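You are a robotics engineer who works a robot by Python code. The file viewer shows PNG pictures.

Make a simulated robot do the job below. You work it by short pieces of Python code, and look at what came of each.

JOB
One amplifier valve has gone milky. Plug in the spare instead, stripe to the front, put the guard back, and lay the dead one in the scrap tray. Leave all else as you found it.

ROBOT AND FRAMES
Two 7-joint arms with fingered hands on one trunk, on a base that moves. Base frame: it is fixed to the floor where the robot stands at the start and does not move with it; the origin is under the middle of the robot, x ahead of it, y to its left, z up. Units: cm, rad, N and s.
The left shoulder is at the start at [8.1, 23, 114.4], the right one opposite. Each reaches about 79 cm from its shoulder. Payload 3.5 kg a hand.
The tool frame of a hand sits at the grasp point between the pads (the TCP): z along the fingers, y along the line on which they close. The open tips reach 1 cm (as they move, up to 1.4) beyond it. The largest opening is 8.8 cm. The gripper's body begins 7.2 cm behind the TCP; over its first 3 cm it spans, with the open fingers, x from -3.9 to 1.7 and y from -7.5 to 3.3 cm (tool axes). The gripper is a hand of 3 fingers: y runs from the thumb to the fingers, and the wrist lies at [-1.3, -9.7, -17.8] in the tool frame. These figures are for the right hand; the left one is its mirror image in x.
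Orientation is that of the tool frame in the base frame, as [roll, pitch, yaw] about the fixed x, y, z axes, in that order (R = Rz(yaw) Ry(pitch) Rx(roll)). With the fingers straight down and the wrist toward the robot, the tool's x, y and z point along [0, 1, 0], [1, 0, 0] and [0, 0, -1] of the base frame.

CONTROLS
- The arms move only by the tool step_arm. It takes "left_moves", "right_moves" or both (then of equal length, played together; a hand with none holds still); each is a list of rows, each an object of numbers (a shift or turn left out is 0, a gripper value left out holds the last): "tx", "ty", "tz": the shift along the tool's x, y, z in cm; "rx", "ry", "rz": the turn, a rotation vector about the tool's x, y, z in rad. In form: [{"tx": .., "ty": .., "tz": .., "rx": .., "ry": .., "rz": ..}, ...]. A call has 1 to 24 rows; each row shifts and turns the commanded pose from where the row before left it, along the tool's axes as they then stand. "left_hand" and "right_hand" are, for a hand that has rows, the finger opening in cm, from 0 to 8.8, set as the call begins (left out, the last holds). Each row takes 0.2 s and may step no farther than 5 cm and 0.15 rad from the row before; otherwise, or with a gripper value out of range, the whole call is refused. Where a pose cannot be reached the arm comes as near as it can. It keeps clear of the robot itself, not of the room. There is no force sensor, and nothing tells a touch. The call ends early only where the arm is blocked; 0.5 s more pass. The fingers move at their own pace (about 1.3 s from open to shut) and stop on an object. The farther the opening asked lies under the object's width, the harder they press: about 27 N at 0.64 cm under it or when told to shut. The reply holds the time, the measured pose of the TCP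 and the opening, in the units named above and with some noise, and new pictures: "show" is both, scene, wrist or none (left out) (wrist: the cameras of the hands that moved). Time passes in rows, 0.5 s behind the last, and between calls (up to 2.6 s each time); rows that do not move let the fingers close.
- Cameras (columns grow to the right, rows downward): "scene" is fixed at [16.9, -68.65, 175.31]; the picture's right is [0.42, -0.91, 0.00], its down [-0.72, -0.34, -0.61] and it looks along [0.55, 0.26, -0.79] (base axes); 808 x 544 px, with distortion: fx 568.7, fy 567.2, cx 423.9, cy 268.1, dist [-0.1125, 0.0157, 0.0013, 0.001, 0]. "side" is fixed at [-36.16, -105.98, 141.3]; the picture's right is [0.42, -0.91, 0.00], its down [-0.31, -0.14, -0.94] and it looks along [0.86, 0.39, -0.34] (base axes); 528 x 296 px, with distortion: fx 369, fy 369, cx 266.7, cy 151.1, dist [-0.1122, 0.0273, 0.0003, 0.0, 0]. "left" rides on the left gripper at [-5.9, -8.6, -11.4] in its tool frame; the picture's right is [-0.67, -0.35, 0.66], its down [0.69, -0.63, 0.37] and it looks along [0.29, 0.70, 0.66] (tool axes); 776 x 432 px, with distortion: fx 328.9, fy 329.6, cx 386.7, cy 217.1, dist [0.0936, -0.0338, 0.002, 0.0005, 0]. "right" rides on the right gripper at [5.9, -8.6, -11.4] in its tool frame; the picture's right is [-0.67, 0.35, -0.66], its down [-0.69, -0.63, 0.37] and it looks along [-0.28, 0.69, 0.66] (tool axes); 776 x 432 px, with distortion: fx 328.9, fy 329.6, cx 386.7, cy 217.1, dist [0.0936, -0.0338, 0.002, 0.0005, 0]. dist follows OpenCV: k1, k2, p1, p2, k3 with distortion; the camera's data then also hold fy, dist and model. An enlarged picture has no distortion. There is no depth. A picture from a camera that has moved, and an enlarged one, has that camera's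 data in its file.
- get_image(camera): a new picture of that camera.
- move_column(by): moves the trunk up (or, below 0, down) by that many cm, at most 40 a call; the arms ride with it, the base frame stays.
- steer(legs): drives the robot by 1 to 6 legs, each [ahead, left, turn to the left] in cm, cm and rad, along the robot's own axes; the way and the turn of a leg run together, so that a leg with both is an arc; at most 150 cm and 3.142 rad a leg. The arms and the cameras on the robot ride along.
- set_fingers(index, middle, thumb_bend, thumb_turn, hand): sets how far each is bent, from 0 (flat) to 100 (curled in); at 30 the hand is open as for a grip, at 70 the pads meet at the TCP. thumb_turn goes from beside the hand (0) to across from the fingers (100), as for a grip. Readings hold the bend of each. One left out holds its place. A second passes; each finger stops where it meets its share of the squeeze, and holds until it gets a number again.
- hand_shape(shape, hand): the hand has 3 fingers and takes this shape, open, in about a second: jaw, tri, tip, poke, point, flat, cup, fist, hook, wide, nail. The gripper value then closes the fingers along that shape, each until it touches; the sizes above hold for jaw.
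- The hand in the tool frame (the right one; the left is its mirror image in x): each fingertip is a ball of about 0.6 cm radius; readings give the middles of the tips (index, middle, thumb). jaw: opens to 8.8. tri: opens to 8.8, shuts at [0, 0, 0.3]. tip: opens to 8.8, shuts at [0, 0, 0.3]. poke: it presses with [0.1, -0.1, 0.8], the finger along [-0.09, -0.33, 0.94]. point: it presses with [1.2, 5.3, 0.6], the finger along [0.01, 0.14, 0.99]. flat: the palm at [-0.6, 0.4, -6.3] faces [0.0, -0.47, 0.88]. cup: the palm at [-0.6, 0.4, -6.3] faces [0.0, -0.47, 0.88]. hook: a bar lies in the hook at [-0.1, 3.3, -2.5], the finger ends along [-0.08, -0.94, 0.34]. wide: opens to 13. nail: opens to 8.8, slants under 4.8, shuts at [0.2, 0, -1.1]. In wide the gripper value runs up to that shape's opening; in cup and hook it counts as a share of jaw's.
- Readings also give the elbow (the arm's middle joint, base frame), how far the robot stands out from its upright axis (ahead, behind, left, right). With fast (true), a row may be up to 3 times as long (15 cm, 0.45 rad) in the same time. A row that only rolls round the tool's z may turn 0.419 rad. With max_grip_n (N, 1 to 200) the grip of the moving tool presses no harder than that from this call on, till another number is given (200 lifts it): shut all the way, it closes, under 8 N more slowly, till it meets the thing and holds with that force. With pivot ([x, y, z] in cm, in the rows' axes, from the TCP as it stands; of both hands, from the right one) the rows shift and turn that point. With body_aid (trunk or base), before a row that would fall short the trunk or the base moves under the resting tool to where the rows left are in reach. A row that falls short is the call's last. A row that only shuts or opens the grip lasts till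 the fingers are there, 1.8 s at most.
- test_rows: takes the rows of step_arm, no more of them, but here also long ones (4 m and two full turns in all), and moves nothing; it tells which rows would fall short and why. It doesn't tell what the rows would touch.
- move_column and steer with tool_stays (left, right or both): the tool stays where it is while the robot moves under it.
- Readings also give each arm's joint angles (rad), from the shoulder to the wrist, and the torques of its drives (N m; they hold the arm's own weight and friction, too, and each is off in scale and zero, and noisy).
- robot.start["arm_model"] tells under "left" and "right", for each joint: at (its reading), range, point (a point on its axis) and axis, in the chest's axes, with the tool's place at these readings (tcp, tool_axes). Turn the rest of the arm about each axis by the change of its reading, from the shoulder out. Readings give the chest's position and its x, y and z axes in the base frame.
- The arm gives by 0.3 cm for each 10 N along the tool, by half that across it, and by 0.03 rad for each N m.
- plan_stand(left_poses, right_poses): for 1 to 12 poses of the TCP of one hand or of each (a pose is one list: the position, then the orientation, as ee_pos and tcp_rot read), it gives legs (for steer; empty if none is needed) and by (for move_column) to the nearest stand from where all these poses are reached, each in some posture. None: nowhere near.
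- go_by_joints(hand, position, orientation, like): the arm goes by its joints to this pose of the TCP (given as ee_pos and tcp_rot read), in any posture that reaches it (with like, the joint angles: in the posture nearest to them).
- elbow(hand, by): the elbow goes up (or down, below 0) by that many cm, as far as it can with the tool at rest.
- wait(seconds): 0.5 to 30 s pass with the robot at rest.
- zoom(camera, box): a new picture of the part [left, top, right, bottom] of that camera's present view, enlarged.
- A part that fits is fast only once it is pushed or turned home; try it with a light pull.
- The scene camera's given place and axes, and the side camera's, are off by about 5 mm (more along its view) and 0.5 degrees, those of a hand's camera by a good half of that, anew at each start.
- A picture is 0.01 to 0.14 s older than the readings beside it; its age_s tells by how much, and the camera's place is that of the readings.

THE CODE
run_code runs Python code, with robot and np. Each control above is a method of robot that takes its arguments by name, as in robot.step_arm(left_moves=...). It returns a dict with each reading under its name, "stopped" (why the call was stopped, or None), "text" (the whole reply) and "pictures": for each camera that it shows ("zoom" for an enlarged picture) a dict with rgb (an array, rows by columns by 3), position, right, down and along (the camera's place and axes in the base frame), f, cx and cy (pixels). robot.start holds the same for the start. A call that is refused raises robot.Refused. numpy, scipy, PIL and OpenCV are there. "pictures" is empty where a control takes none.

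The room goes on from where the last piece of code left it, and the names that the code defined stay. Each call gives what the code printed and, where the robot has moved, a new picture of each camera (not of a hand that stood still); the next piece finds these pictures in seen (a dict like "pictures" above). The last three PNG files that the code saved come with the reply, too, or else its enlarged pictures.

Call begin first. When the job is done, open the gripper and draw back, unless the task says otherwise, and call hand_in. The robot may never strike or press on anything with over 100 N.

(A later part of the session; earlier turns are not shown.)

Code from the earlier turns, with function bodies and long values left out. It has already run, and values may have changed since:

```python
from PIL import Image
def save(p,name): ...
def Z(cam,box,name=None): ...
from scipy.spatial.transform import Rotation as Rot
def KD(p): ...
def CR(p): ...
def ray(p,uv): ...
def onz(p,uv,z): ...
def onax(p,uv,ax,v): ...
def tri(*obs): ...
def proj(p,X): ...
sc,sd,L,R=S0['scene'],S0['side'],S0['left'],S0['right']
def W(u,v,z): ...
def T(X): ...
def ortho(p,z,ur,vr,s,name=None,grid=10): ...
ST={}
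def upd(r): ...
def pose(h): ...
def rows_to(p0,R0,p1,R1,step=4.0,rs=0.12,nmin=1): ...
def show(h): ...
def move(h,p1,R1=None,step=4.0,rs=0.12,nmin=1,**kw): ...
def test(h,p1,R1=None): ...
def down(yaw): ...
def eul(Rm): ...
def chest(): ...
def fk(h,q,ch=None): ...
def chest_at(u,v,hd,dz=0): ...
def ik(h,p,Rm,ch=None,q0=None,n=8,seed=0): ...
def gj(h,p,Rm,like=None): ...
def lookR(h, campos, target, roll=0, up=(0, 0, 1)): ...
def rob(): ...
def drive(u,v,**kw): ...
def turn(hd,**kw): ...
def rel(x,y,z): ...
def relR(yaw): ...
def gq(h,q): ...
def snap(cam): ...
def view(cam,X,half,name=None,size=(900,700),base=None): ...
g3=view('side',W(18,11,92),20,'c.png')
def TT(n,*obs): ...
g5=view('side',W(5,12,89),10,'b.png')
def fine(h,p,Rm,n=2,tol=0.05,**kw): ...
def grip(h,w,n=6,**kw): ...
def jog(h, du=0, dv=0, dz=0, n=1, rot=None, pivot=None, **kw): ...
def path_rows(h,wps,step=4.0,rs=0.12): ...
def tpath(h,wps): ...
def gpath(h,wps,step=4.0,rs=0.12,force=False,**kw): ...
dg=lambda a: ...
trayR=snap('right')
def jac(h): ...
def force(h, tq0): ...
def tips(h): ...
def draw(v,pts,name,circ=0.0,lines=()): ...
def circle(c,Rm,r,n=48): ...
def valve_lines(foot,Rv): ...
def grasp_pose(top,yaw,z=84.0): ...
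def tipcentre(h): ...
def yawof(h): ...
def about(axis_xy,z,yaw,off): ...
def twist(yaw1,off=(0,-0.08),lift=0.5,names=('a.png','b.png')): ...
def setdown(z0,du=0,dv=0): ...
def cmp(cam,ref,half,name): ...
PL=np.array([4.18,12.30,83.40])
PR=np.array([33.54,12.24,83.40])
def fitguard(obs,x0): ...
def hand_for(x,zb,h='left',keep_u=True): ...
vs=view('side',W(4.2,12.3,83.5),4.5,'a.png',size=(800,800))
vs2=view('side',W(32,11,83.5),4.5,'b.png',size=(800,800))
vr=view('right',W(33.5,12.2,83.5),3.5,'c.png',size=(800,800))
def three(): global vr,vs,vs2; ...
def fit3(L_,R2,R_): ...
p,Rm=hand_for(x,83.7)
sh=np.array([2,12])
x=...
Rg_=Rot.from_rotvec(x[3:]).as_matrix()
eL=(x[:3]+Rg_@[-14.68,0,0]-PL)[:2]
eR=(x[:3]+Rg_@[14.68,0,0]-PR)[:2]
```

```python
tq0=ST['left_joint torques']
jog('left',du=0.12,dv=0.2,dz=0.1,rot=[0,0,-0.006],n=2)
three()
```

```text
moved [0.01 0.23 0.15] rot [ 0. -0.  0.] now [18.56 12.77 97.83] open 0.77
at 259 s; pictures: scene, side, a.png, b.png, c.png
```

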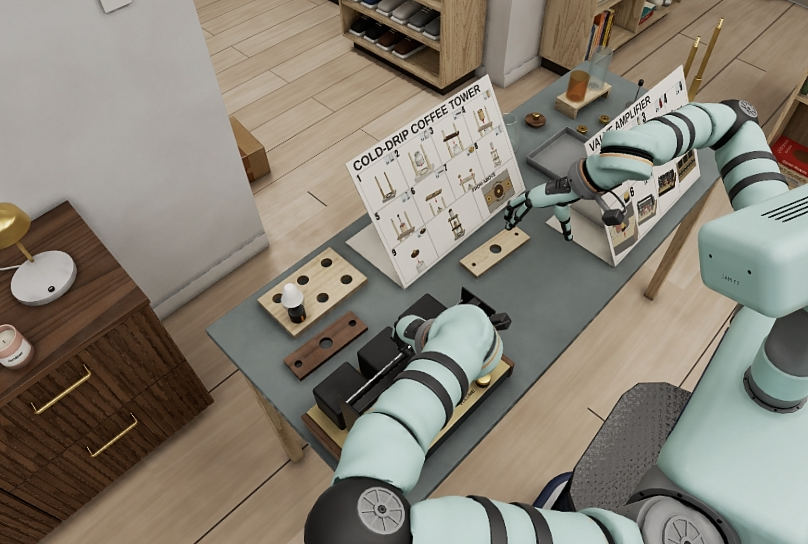

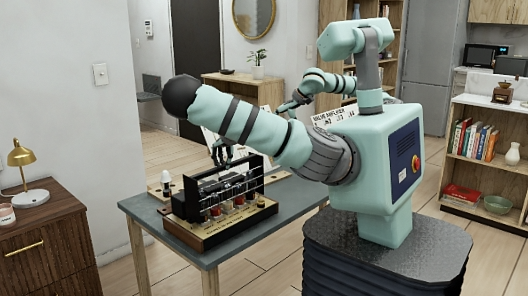

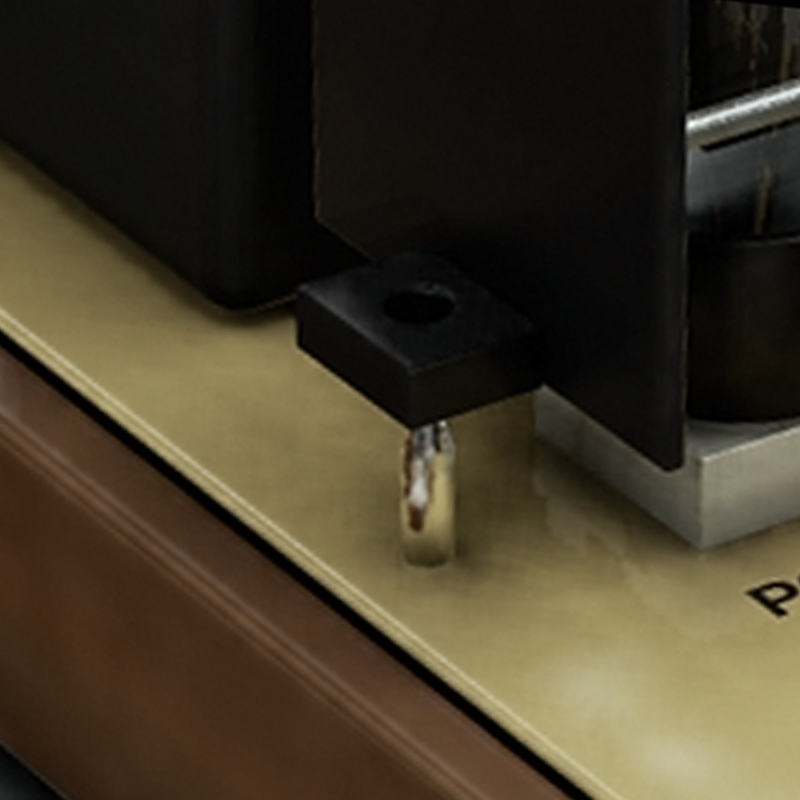

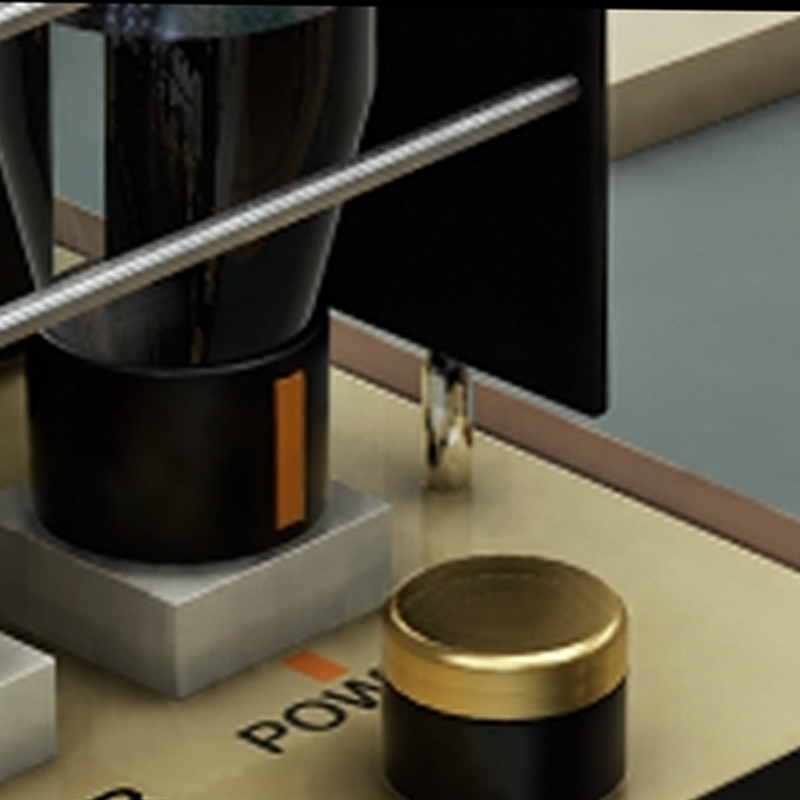

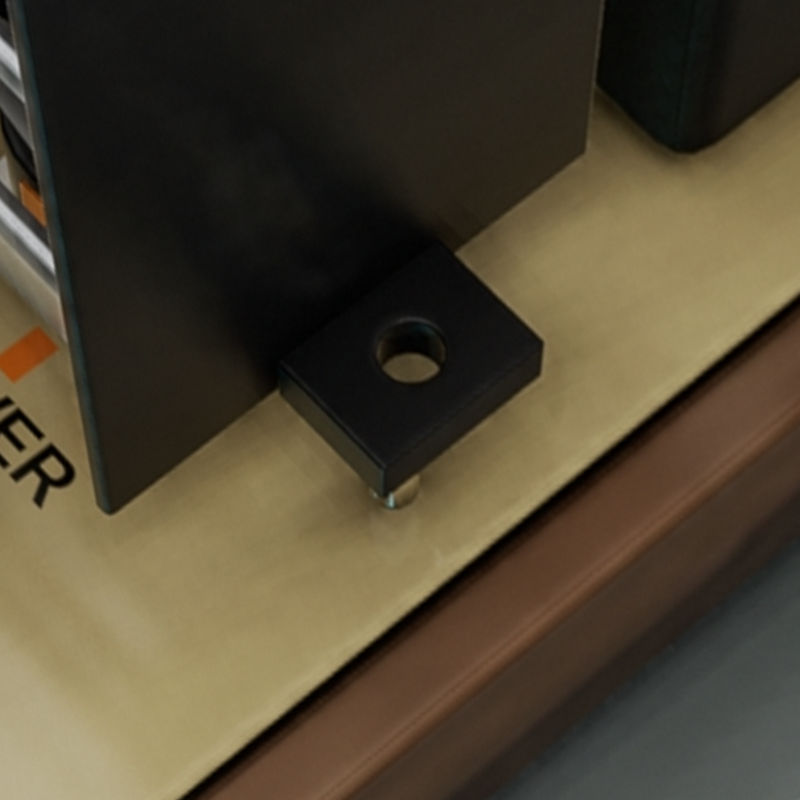

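```python
sh=np.array([-17,7])
x=fit3(dict(Lh=(418,306),LfFb=(410,427),LfBt=(298,288),LFB=(671,471),LBB=(316,218)),dict(RFB=(607,412)),
  {k:np.array(v)-sh for k,v in dict(Rh=(411,349),RfFt=(385,468),RfBt=(542,343),RFB=(111,514),RBB=(586,152)).items()})
```

```text
side ref offsets {'L': array([29.22, -8.31])}
side ref offsets {'R': array([24.61, -8.61])}
right ref offsets {'R': array([ 4.62, -3.56])}
res {'siLh': [0.0, -0.02], 'siLfFb': [0.04, 0.01], 'siLfBt': [0.05, -0.05], 'siLFB': [-0.08, 0.04], 'siLBB': [0.01, 0.02], 'siRFB': [-0.08, -0.04], 'riRh': [0.01, 0.03], 'riRfFt': [-0.02, -0.05], 'riRfBt': [-0.04, -0.02], 'riRFB': [0.03, 0.07], 'riRBB': [-0.0, 0.04]}
pos [18.91 12.51 83.72] rot [-0.01 -0.   -0.  ] holes-pins [0.05 0.26 0.29] [0.05 0.22 0.34]
at 259 s; pictures: none, as the robot has not moved
```

```python
tq0=ST['left_joint torques']
jog('left',du=-0.03,dv=-0.17,dz=-0.1,n=1)
jog('left',dz=-0.85,n=3);print(force('left',tq0))
three()
```

```text
moved [ 0.09 -0.26 -0.19] rot [0. 0. 0.] now [18.65 12.51 97.64] open 0.77
moved [-0.08  0.13 -0.71] rot [0. 0. 0.] now [18.57 12.65 96.93] open 0.77
[ 1.52  1.74 -0.95]
at 261 s; pictures: scene, left, side, a.png, b.png, c.png
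```

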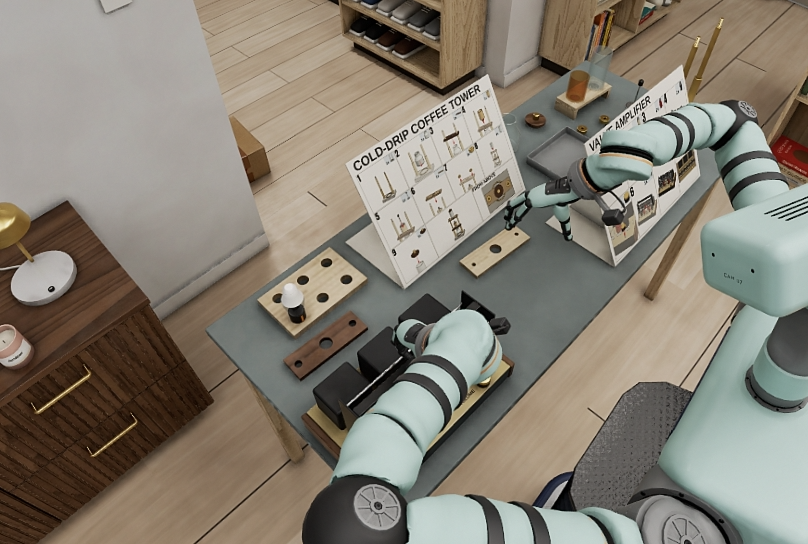

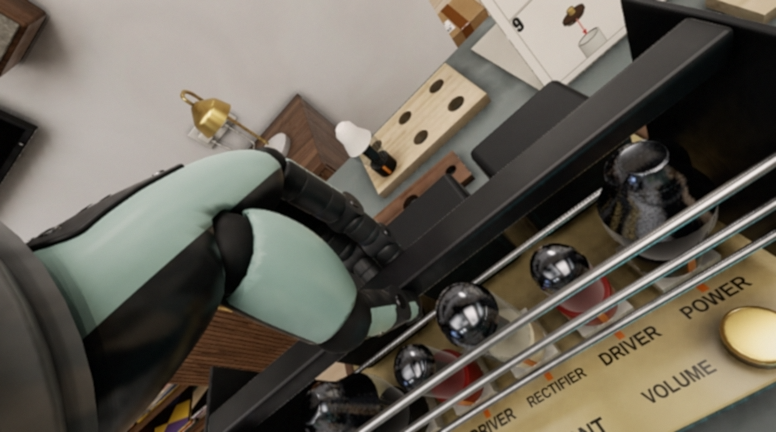

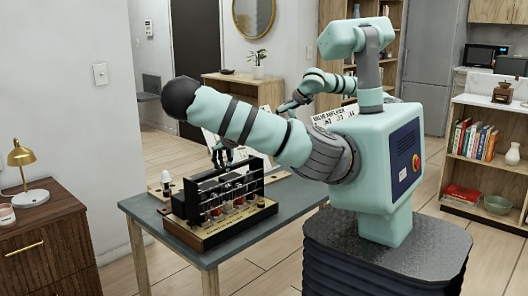

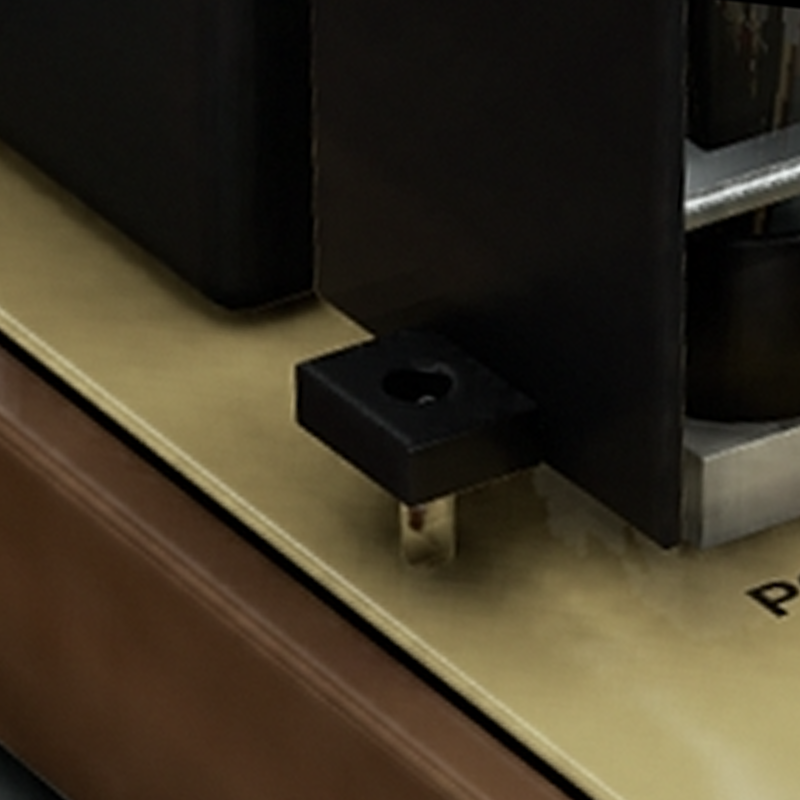

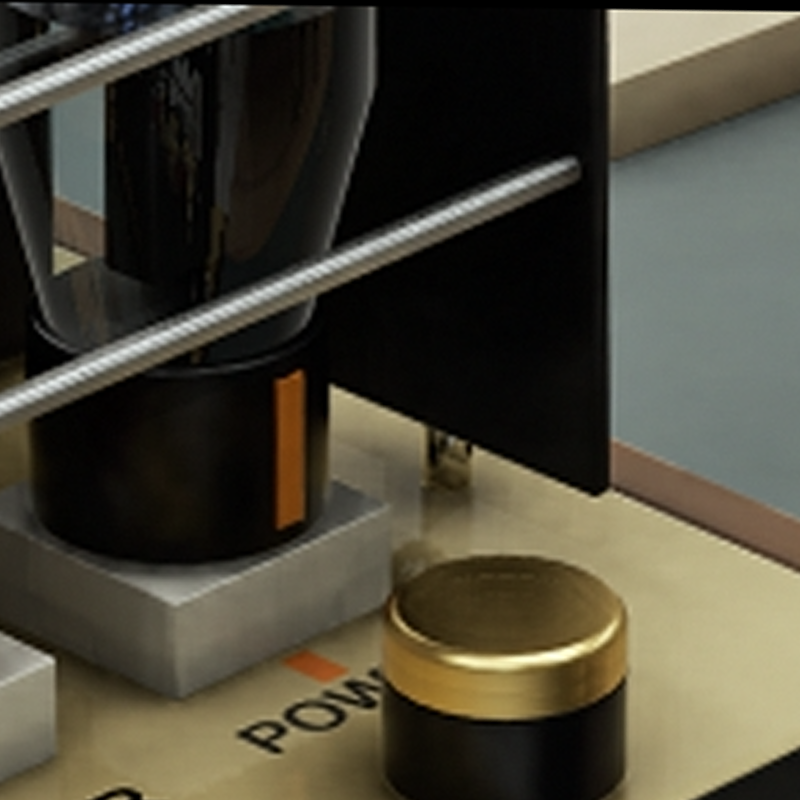

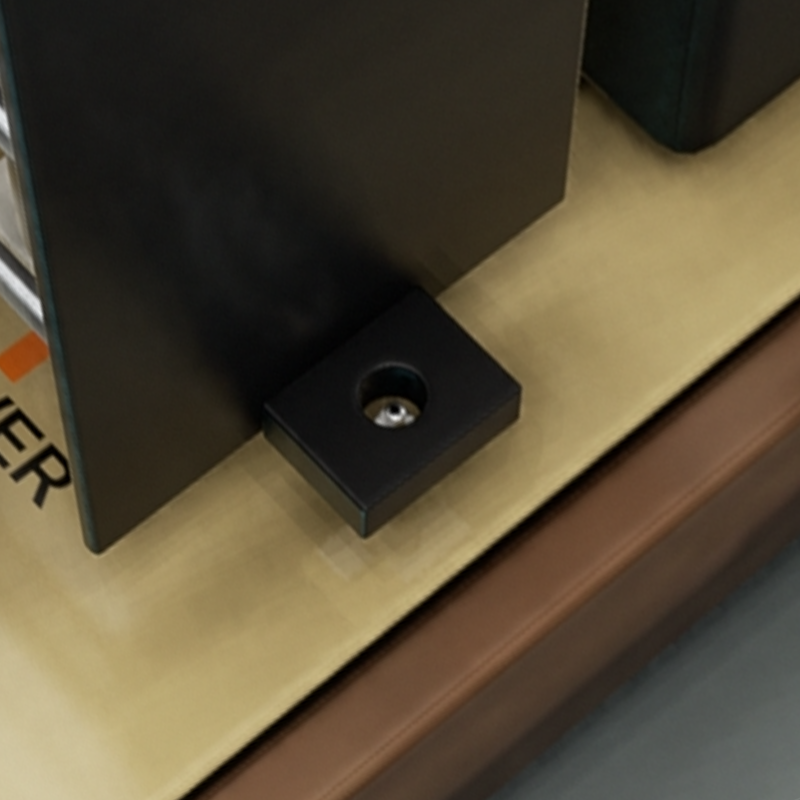

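```python
jog('left',dz=-0.9,dv=-0.12,n=4);print(force('left',tq0))
for i in range(6):
    jog('left',dz=-0.2,n=2)
    f=force('left',tq0);print('  F',f)
    if f[2]>5: break
three()
```

```text
moved [-0.12 -0.21 -0.99] rot [-0. -0. -0.] now [18.45 12.44 95.94] open 0.8
[ 1.45  1.93 -1.27]
moved [ 0.12 -0.   -0.15] rot [0. 0. 0.] now [18.57 12.44 95.79] open 0.8
  F [1.22 0.97 0.08]
moved [ 0.04  0.03 -0.16] rot [0. 0. 0.] now [18.62 12.46 95.63] open 0.8
  F [ 1.03  1.99 -0.75]
moved [-0.04  0.03 -0.11] rot [0. 0. 0.] now [18.57 12.49 95.52] open 0.81
  F [1.12 0.89 1.15]
moved [ 0.02 -0.12 -0.1 ] rot [0. 0. 0.] now [18.59 12.37 95.42] open 0.83
  F [ 0.46 -1.49  6.05]
at 264 s; pictures: scene, left, side, a.png, b.png, c.png
```

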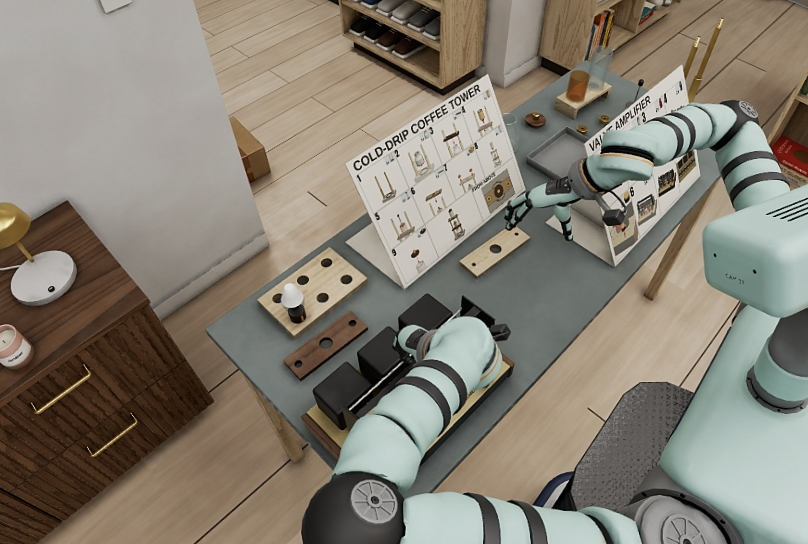

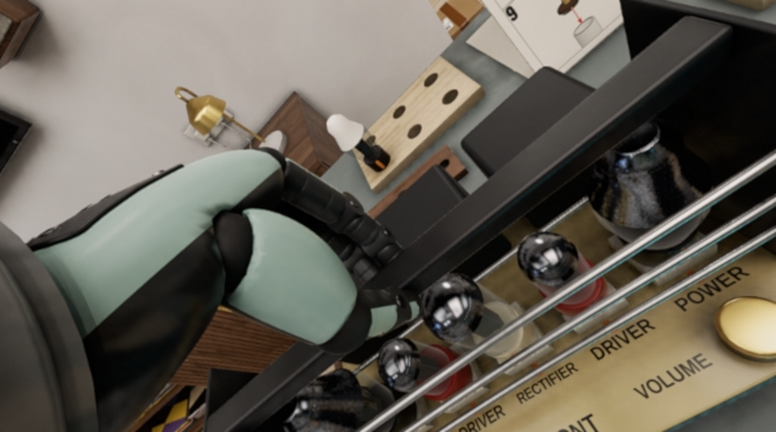

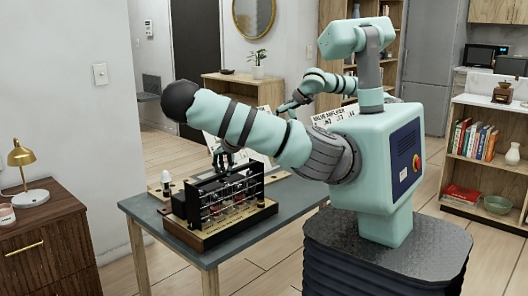

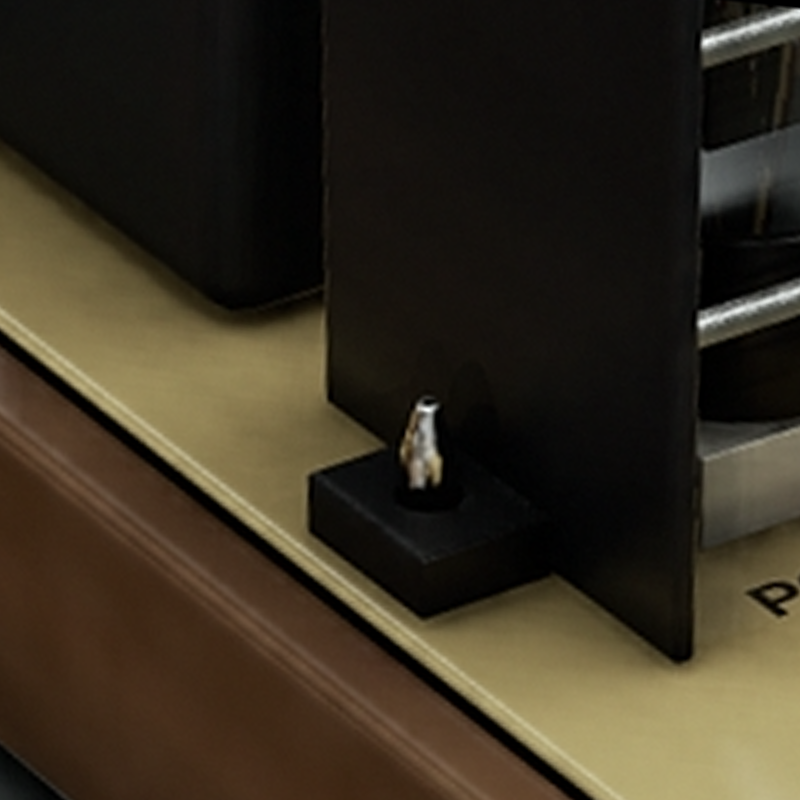

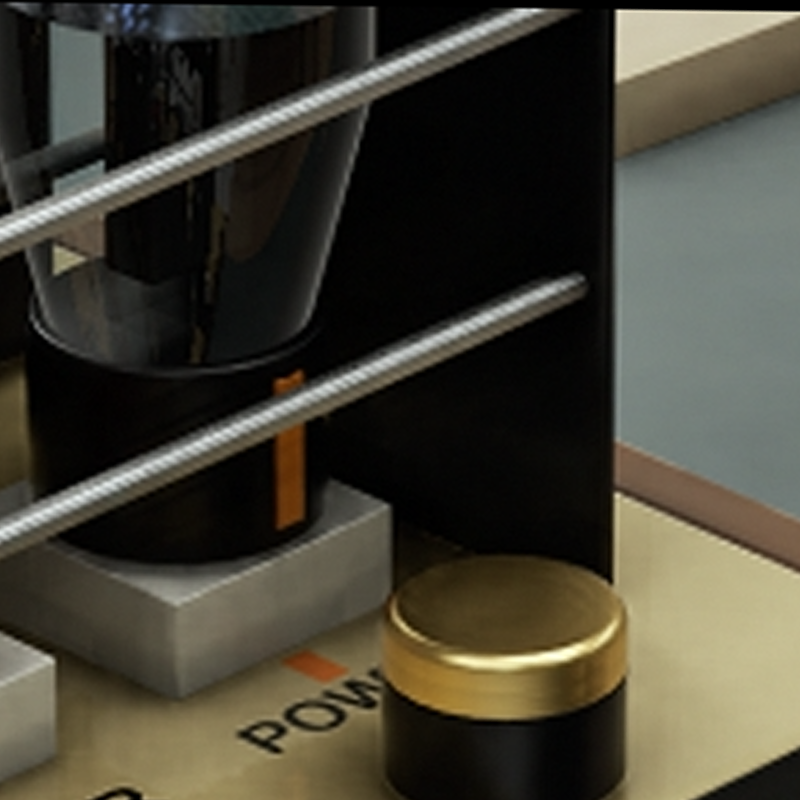

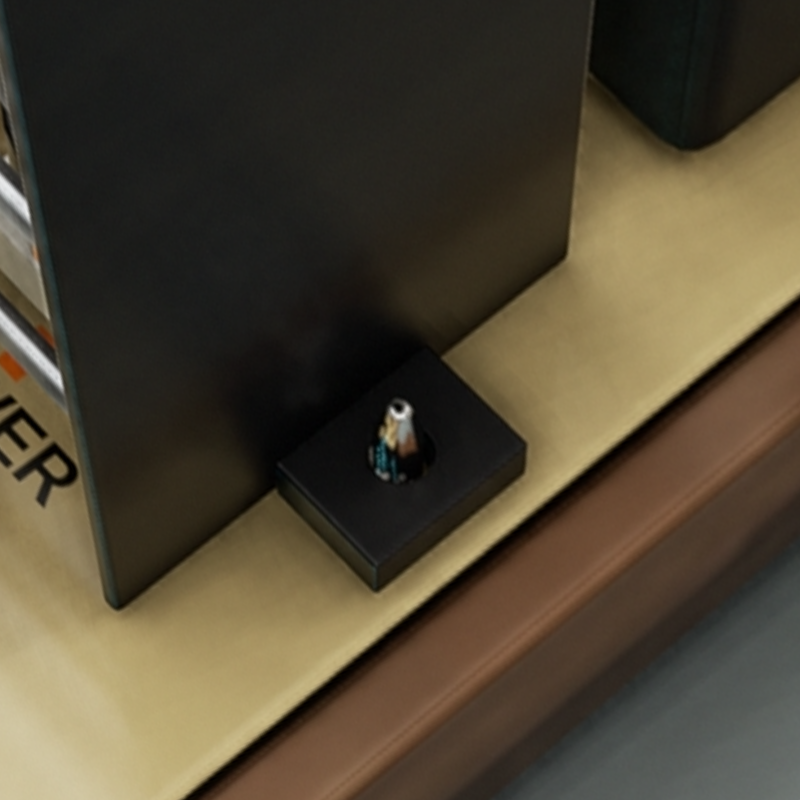

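```python
jog('left',dz=-0.2,n=2);print(force('left',tq0))
jog('left',dz=0.3,n=2);print(force('left',tq0))
grip('left',3.0,5)
p0,R0=pose('left')
gpath('left',[(p0+[0,0,3],R0),(W(18.8,13,104),dg(90))],step=1.2)
n5=view('side',W(5,12,89),10,None);n3=view('side',W(18,11,92),20,None)
Image.fromarray(np.hstack([g5['rgb'],n5['rgb']])).save('a.png')
Image.fromarray(np.hstack([g3['rgb'],n3['rgb']])).save('b.png')
```

```text
moved [ 0.   -0.01 -0.04] rot [ 0. -0. -0.] now [18.6  12.36 95.38] open 0.82
[ 1.78 -1.75  7.96]
moved [-0.02  0.03  0.05] rot [-0. -0.  0.] now [18.58 12.38 95.43] open 0.82
[3.84 2.24 1.1 ]
opening 3.08 tips [[-0.49, 2.1, 0.41], [1.07, 2.15, 0.34], [0.0, -2.24, 0.17]] bend [56.0, 57.0, 55.0, 100.0]
every row is in reach
err [0.18 0.02 0.11] [-0.   -0.   -0.01]
left T [ 18.98  13.02 104.11] x [-1.    0.01 -0.  ] y [ 0.01  1.   -0.  ] z [ 0. -0. -1.] open 3.08 q [2.278, 1.199, -1.815, 2.197, -2.159, 1.285, -2.018] elbow [ -7.32  -9.4  129.84]
at 270 s; pictures: scene, left, side, a.png, b.png
```

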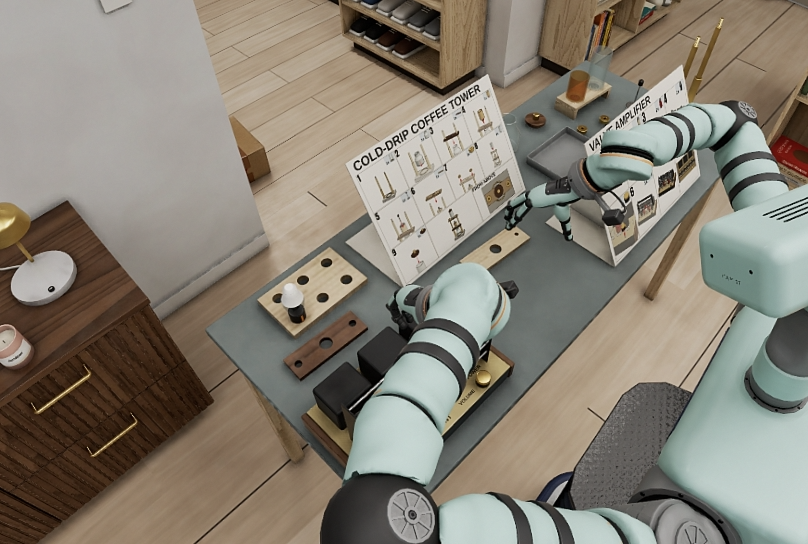

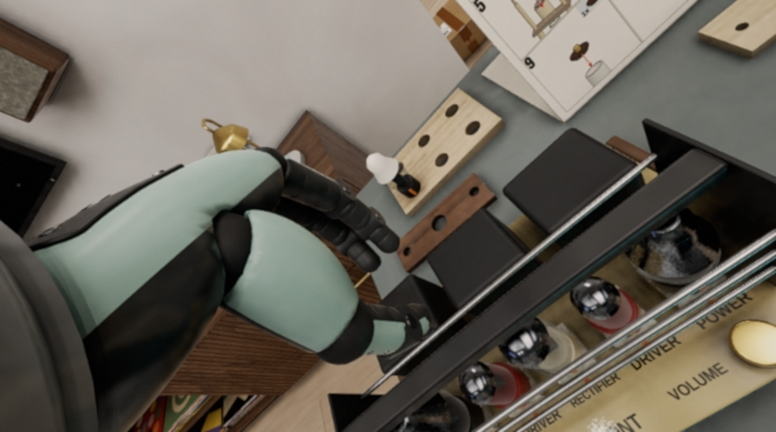

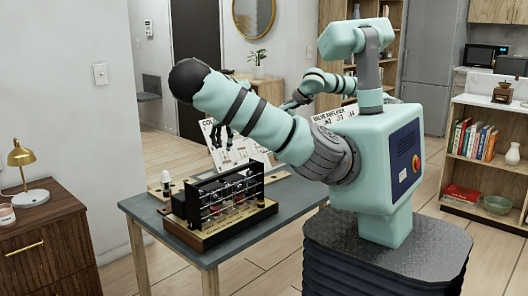

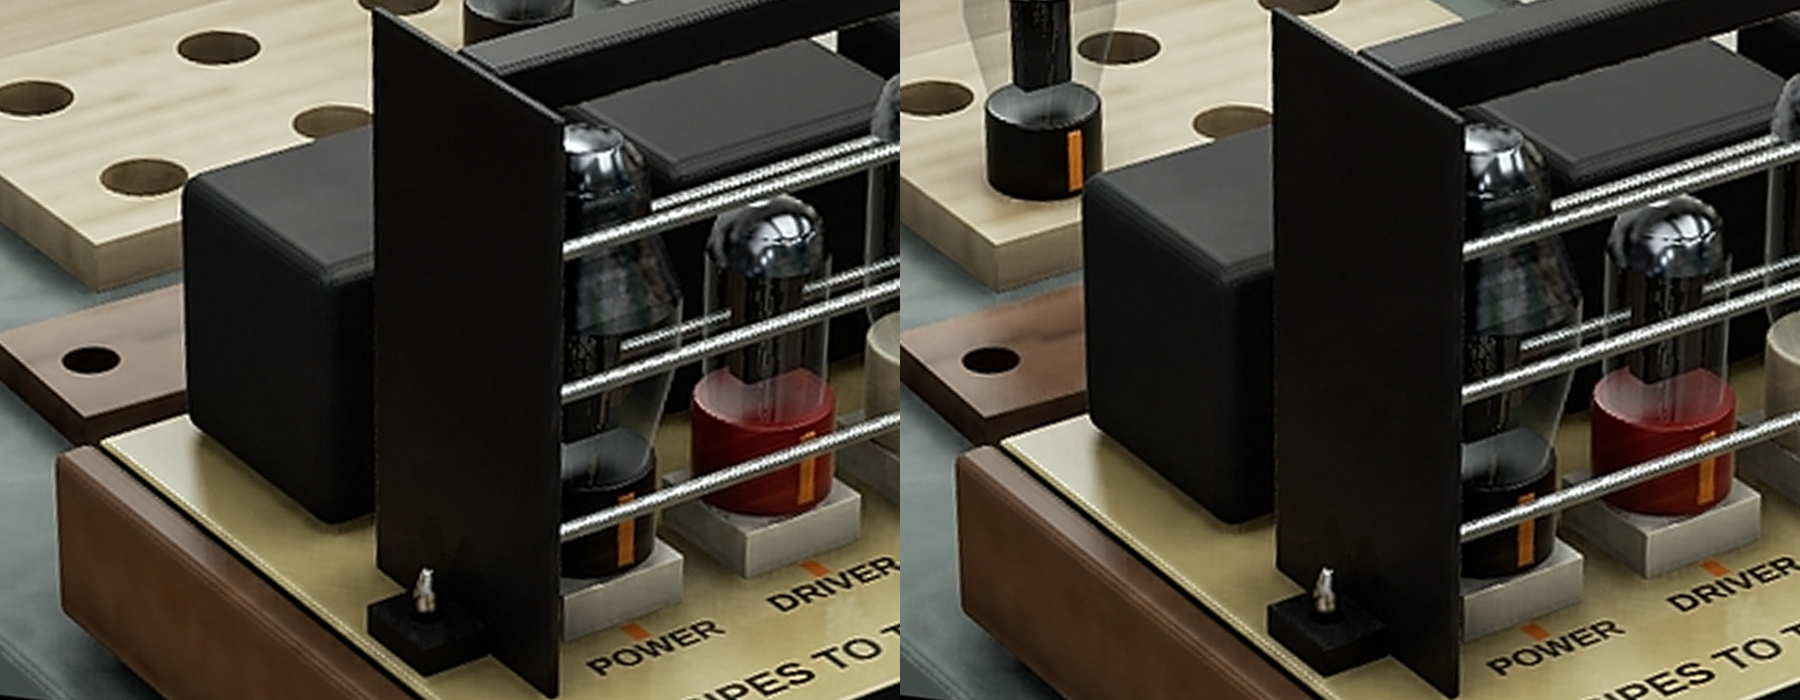

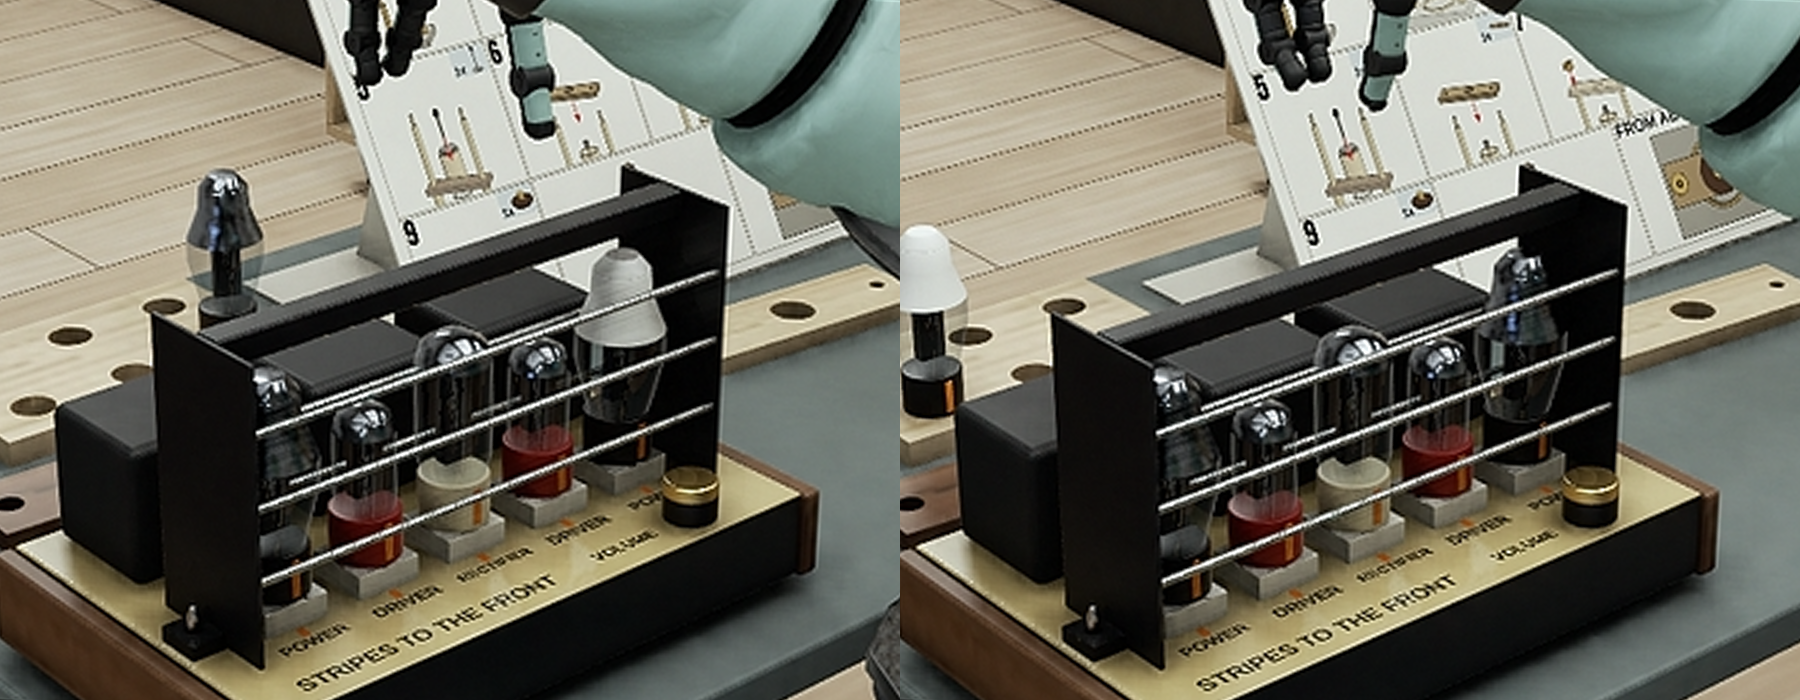

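```python
gpath('right',[(W(50,20,113),dg(105)),(W(70,24,116),dg(80)),(W(86,24,116),dg(65))],step=4)
t1=view('right',W(96,37,78),22,'a.png',size=(1000,800))
t2=view('scene',W(94,37,78),20,'b.png',size=(1000,800))
```

```text
every row is in reach
err [ 0.06 -0.13  0.07] [-0.  0.  0.]
right T [ 86.06  23.87 116.07] x [-0.91  0.42  0.  ] y [ 0.42  0.91 -0.  ] z [-0. -0. -1.] open 8.78 q [2.443, 1.702, -2.075, 1.325, -1.957, 1.461, -3.011] elbow [ 83.12 -13.85 126.61]
at 274 s; pictures: scene, right, side, a.png, b.png
```

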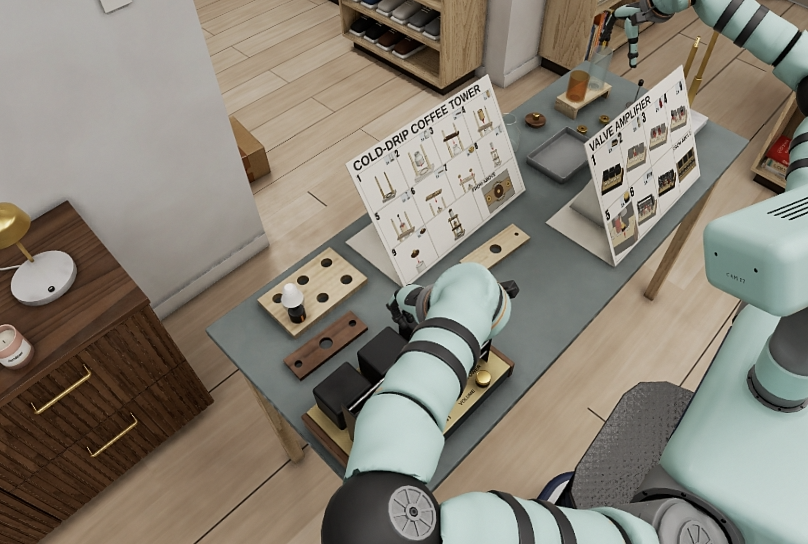

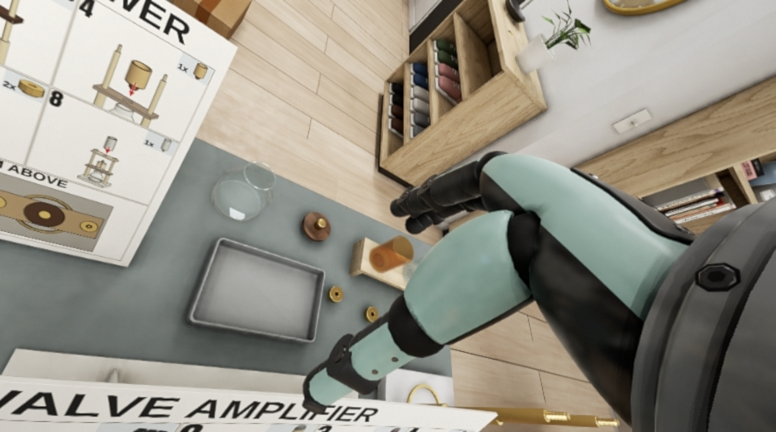

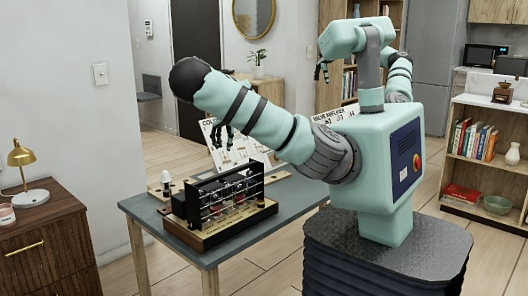

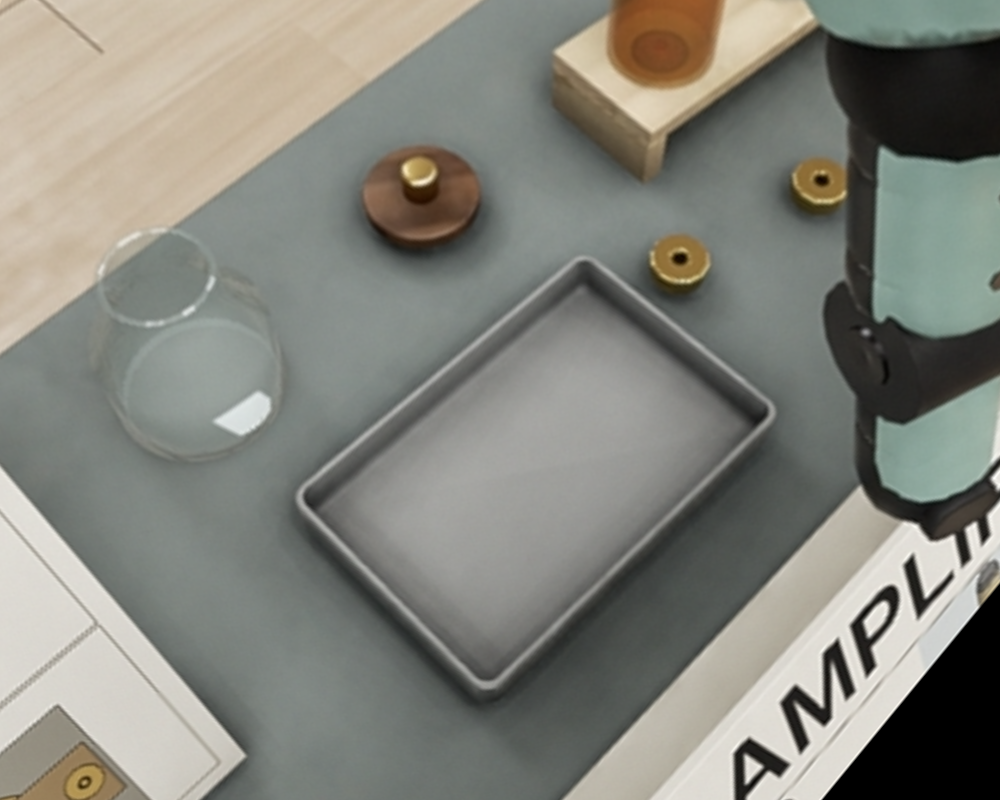

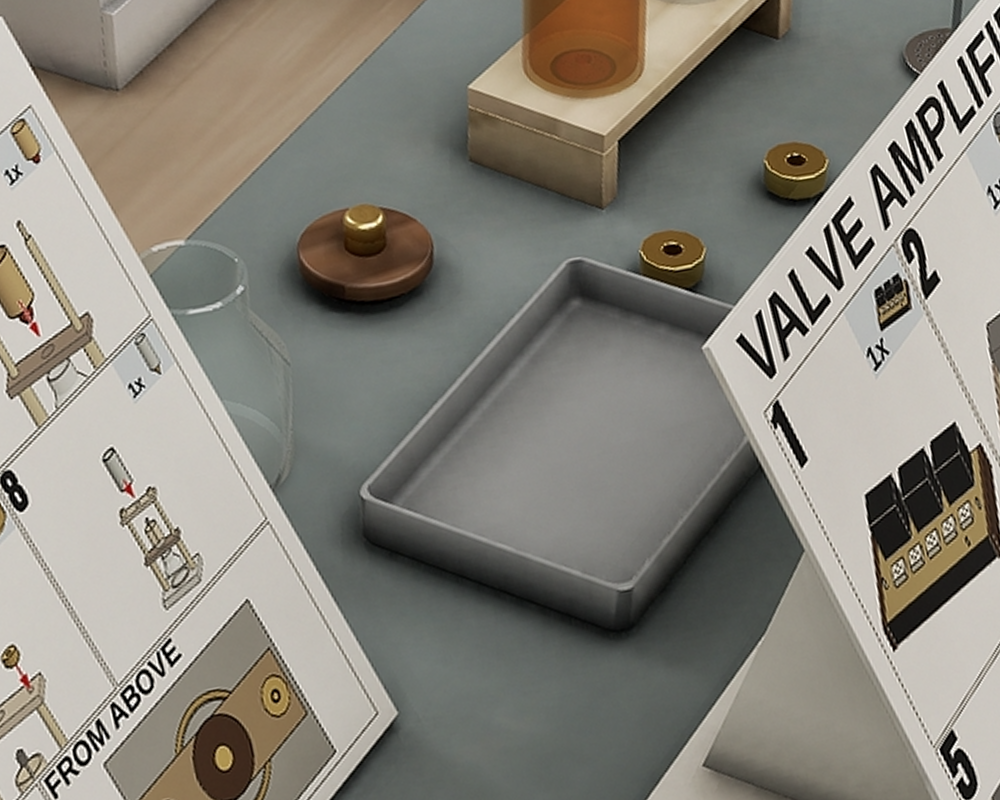

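```python
TT('tray BL',(t1,(299,497)),(t2,(362,491)))
TT('tray FL',(t1,(487,688)),(t2,(627,589)))
TT('tray BR',(t1,(585,258)),(t2,(575,258)))
TT('flask top',(t1,(156,276)),(t2,(190,276)))
TT('coffee BR',(t1,(245,757)),(t2,(397,715)))
print('rim',[T(onz(t1,uv,78.3)) for uv in [(299,497),(487,688),(585,258),(774,411)]])
print('flask bottom',T(onz(t1,(200,390),76)))
pr=seen['right']
print('amp card top',[T(onz(pr,uv,103)) for uv in [(2,378),(497,412)]],'coffee top',T(onz(pr,(238,47),102.5)))
print(T(tri((pr,(497,412)),(trayR,(417,271)))[0]),T(tri((pr,(617,422)),(sc,(722,19)))[0]))
```

```text
tray BL [86.8  39.59 77.8 ] [0.28 0.28]
tray FL [86.69 28.15 77.43] [0.36 0.36]
tray BR [104.49  39.29  77.47] [0.36 0.36]
flask top [87.65 47.54 85.11] [0.38 0.38]
coffee BR [78.22 33.44 75.73] [0.34 0.34]
rim [array([86.67, 39.68, 78.3 ]), array([86.42, 28.32, 78.3 ]), array([104.  ,  39.31,  78.3 ]), array([103.85,  27.99,  78.3 ])]
flask bottom [87.48 47.96 76.  ]
amp card top [array([ 75.11,  19.64, 103.  ]), array([114.13,  19.48, 103.  ])] coffee top [ 78.33  48.66 102.5 ]
[105.19  18.56 107.63] [137.45  19.43 105.8 ]
at 274 s; pictures: none, as the robot has not moved
```

```python
from scipy.spatial import cKDTree
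def quad(a,b,c,st=1.0):
    a,b,c=map(np.array,(a,b,c));n=int(np.linalg.norm(b-a)/st)+2;m=int(np.linalg.norm(c-a)/st)+2
    return (a+np.linspace(0,1,n)[:,None,None]*(b-a)+np.linspace(0,1,m)[None,:,None]*(c-a)).reshape(-1,3)
def box(u0,u1,v0,v1,z0,z1):
    return np.vstack([quad((u0,v0,z1),(u1,v0,z1),(u0,v1,z1)),quad((u0,v0,z0),(u1,v0,z0),(u0,v0,z1)),quad((u0,v1,z0),(u1,v1,z0),(u0,v1,z1)),quad((u0,v0,z0),(u0,v1,z0),(u0,v0,z1)),quad((u1,v0,z0),(u1,v1,z0),(u1,v0,z1))])
OBS={'ampcard':np.vstack([quad((73,4.3,76),(115,4.3,76),(73,19.8,103.3)),box(81,107,12,24,76,80),quad((81,24,76),(107,24,76),(81,15.5,95))]),
 'coffee':quad((36.2,33.5,76),(78.6,33.5,76),(36.2,48.8,102.7)),'flask':box(83,92,43.3,52.3,76,85.5),
 'guard':box(5,32.7,8.6,15.9,81,96),'trafo':box(4,33,18,26,81,88.6),'rods':box(120,139,12,22,76,121),'glass':box(110,132,40,50,76,97)}
KT={k:cKDTree(v) for k,v in OBS.items()}
def body(h,q,ch=None):
    p,Rm,pts=fk(h,q,ch);s=1 if h=='right' else -1;B=[]
    for a,b,r,n in [(pts[1],pts[3],6.3,'upper'),(pts[3],pts[5],5.3,'fore'),(pts[5],pts[6],5.0,'wrist')]:
        B+=[(a+(b-a)*t,r,n) for t in np.linspace(0,1,12)]
    for x,r,n in [((-1.3*s,-4.5,-11),4.3,'flange'),((-.5*s,0,-8),3,'palm'),((0,4.2,-5),2.2,'knuckle'),((0,-3.6,-4),1.6,'thumb'),((0,3.6,0),1.4,'tips'),((6.2*s,-9.3,-12.1),1.8,'cam')]:
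        B.append((p+Rm@np.array(x),r,n))
    return B
def clear(h,q,ch=None):
    B=body(h,q,ch);P=np.array([T(b[0]) for b in B]);r=np.array([b[1] for b in B]);out=[]
    for k,t in KT.items():
        d=t.query(P)[0]-r;i=d.argmin();out.append((round(float(d[i]),1),k,B[i][2]))
    return sorted(out)[:2]
def tilt(yaw,a):  # turn about the closing axis; a>0 tips the fingers toward tool +x
    return dg(yaw)@Rot.from_rotvec([0,np.radians(a),0]).as_matrix()
DV=np.array([15.45,44.2,83.55])
for yaw,a in [(90,60),(75,60),(60,60),(75,50),(60,50)]:
  for st in [(35,-27,78,0),(35,-27,78,-8)]:
    ch=chest_at(st[0],st[1],np.radians(st[2]),st[3])
    o=ik('left',W(*DV),tilt(yaw,a),ch,q0=[1.8,.6,-2,1.1,-2.1,1.2,-1.7],n=1)[0]
    print('rack',yaw,a,st,round(o[2],2),o[3],clear('left',o[3],ch),'wrist',T(fk('left',o[3],ch)[2][5]))
for yaw,a in [(72,-30),(72,-40)]:
  for st in [(55,-29,30,0),(55,-29,30,10),(65,-29,40,0),(65,-29,40,10),(75,-29,60,10),(65,-29,60,0)]:
    ch=chest_at(st[0],st[1],np.radians(st[2]),st[3])
    o=ik('left',W(94.1,34.3,78.4),tilt(yaw,a),ch,q0=[1.8,.6,-2,1.1,-2.1,1.2,-1.7],n=1)[0];pts=fk('left',o[3],ch)[2]
    print('tray',yaw,a,st,round(o[2],2),o[3],clear('left',o[3],ch),'elbow',T(pts[3]),'wrist',T(pts[5]))
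```

```text
rack 90 60 (35, -27, 78, 0) 0.0 [ 1.74  0.47 -2.34  0.96 -2.47  1.5  -2.53] [(4.2, 'trafo', 'fore'), (4.6, 'coffee', 'fore')] wrist [30.21 34.52 93.54]
rack 90 60 (35, -27, 78, -8) 0.0 [ 1.93  0.58 -2.36  1.14 -2.44  1.55 -2.6 ] [(4.1, 'trafo', 'fore'), (4.6, 'coffee', 'fore')] wrist [30.21 34.51 93.54]
rack 75 60 (35, -27, 78, 0) 0.0 [ 1.81  0.59 -2.4   1.26 -2.67  1.35 -2.33] [(1.7, 'trafo', 'fore'), (5.9, 'guard', 'fore')] wrist [27.2  31.03 93.54]
rack 75 60 (35, -27, 78, -8) 0.0 [ 2.    0.7  -2.39  1.41 -2.62  1.39 -2.44] [(1.7, 'trafo', 'fore'), (5.0, 'guard', 'fore')] wrist [27.2  31.03 93.54]
rack 60 60 (35, -27, 78, 0) 0.55 [ 1.9   0.63 -2.55  1.43 -2.84  1.15 -2.11] [(0.6, 'trafo', 'fore'), (5.1, 'guard', 'fore')] wrist [23.77 28.83 93.76]
rack 60 60 (35, -27, 78, -8) 0.0 [ 2.05  0.8  -2.47  1.59 -2.84  1.2  -2.28] [(0.2, 'trafo', 'fore'), (4.0, 'guard', 'fore')] wrist [23.39 28.43 93.54]
rack 75 50 (35, -27, 78, 0) 0.0 [ 1.82  0.71 -2.3   1.32 -2.64  1.23 -2.29] [(3.9, 'trafo', 'fore'), (7.2, 'guard', 'fore')] wrist [25.31 31.53 95.95]
rack 75 50 (35, -27, 78, -8) 0.0 [ 1.99  0.82 -2.29  1.44 -2.58  1.28 -2.43] [(3.9, 'trafo', 'fore'), (6.2, 'guard', 'fore')] wrist [25.31 31.53 95.95]
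rack 60 50 (35, -27, 78, 0) 0.0 [ 1.88  0.78 -2.42  1.47 -2.84  1.03 -2.12] [(1.7, 'trafo', 'cam'), (6.2, 'guard', 'fore')] wrist [21.7  29.42 95.96]
rack 60 50 (35, -27, 78, -8) 0.0 [ 1.96  0.98 -2.23  1.6  -2.79  1.12 -2.43] [(1.7, 'trafo', 'cam'), (4.9, 'guard', 'fore')] wrist [21.7  29.41 95.95]
tray 72 -30 (55, -29, 30, 0) 0.0 [ 1.15  1.13 -1.38  1.37 -2.71  0.69 -1.27] [(2.2, 'flask', 'knuckle'), (3.2, 'ampcard', 'fore')] elbow [ 56.36  24.76 106.46] wrist [81.61 28.18 93.17]
tray 72 -30 (55, -29, 30, 10) 0.0 [ 0.91  0.87 -1.12  1.04 -2.83  0.55 -1.37] [(1.4, 'ampcard', 'fore'), (2.2, 'flask', 'knuckle')] elbow [ 57.77  21.11 107.56] wrist [81.61 28.18 93.17]
tray 72 -30 (65, -29, 40, 0) 0.0 [ 1.09  1.14 -1.3   1.52 -2.76  0.7  -1.36] [(2.2, 'flask', 'knuckle'), (3.1, 'ampcard', 'fore')] elbow [ 56.03  24.01 105.58] wrist [81.6  28.18 93.17]
tray 72 -30 (65, -29, 40, 10) 0.12 [ 0.73  0.81 -0.83  1.21 -2.84  0.63 -1.74] [(1.5, 'ampcard', 'fore'), (2.1, 'flask', 'knuckle')] elbow [ 56.76  18.89 104.14] wrist [81.6  28.3  93.19]
tray 72 -30 (75, -29, 60, 10) 0.0 [ 1.02  0.66 -1.22  1.08 -2.59  0.45 -1.81] [(-0.8, 'ampcard', 'fore'), (2.2, 'flask', 'knuckle')] elbow [ 59.33  15.75 106.4 ] wrist [81.61 28.18 93.16]
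tray 72 -30 (65, -29, 60, 0) 0.0 [ 1.47  0.57 -1.67  1.02 -2.33  0.48 -1.55] [(0.5, 'ampcard', 'fore'), (2.2, 'flask', 'knuckle')] elbow [ 58.06  18.11 106.2 ] wrist [81.61 28.18 93.17]
tray 72 -40 (55, -29, 30, 0) 0.0 [ 0.81  1.06 -0.88  1.37 -2.79  0.63 -1.42] [(1.8, 'flask', 'knuckle'), (4.0, 'coffee', 'wrist')] elbow [ 52.56  23.41 100.13] wrist [79.31 28.93 91.21]
tray 72 -40 (55, -29, 30, 10) 0.0 [ 0.64  0.69 -0.51  1.01 -2.78  0.46 -1.84] [(1.8, 'flask', 'knuckle'), (3.2, 'ampcard', 'fore')] elbow [ 55.07  17.25 101.29] wrist [79.31 28.93 91.2 ]
tray 72 -40 (65, -29, 40, 0) 0.0 [ 0.7   1.   -0.73  1.5  -2.73  0.66 -1.68] [(1.8, 'flask', 'knuckle'), (4.0, 'coffee', 'wrist')] elbow [52.48 20.93 97.66] wrist [79.31 28.93 91.21]
tray 72 -40 (65, -29, 40, 10) 0.0 [ 0.59  0.71 -0.55  1.17 -2.69  0.47 -1.97] [(1.8, 'flask', 'knuckle'), (2.8, 'ampcard', 'fore')] elbow [ 55.43  16.09 100.71] wrist [79.31 28.93 91.2 ]
tray 72 -40 (75, -29, 60, 10) 0.0 [ 0.95  0.65 -1.13  1.02 -2.3   0.24 -1.98] [(0.9, 'ampcard', 'fore'), (1.8, 'flask', 'knuckle')] elbow [ 58.36  14.81 104.9 ] wrist [79.31 28.93 91.2 ]
tray 72 -40 (65, -29, 60, 0) 0.0 [ 1.3   0.6  -1.39  1.03 -2.38  0.39 -1.63] [(1.8, 'flask', 'knuckle'), (3.1, 'ampcard', 'fore')] elbow [ 55.26  17.72 102.21] wrist [79.31 28.93 91.21]
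at 274 s; pictures: none, as the robot has not moved
```

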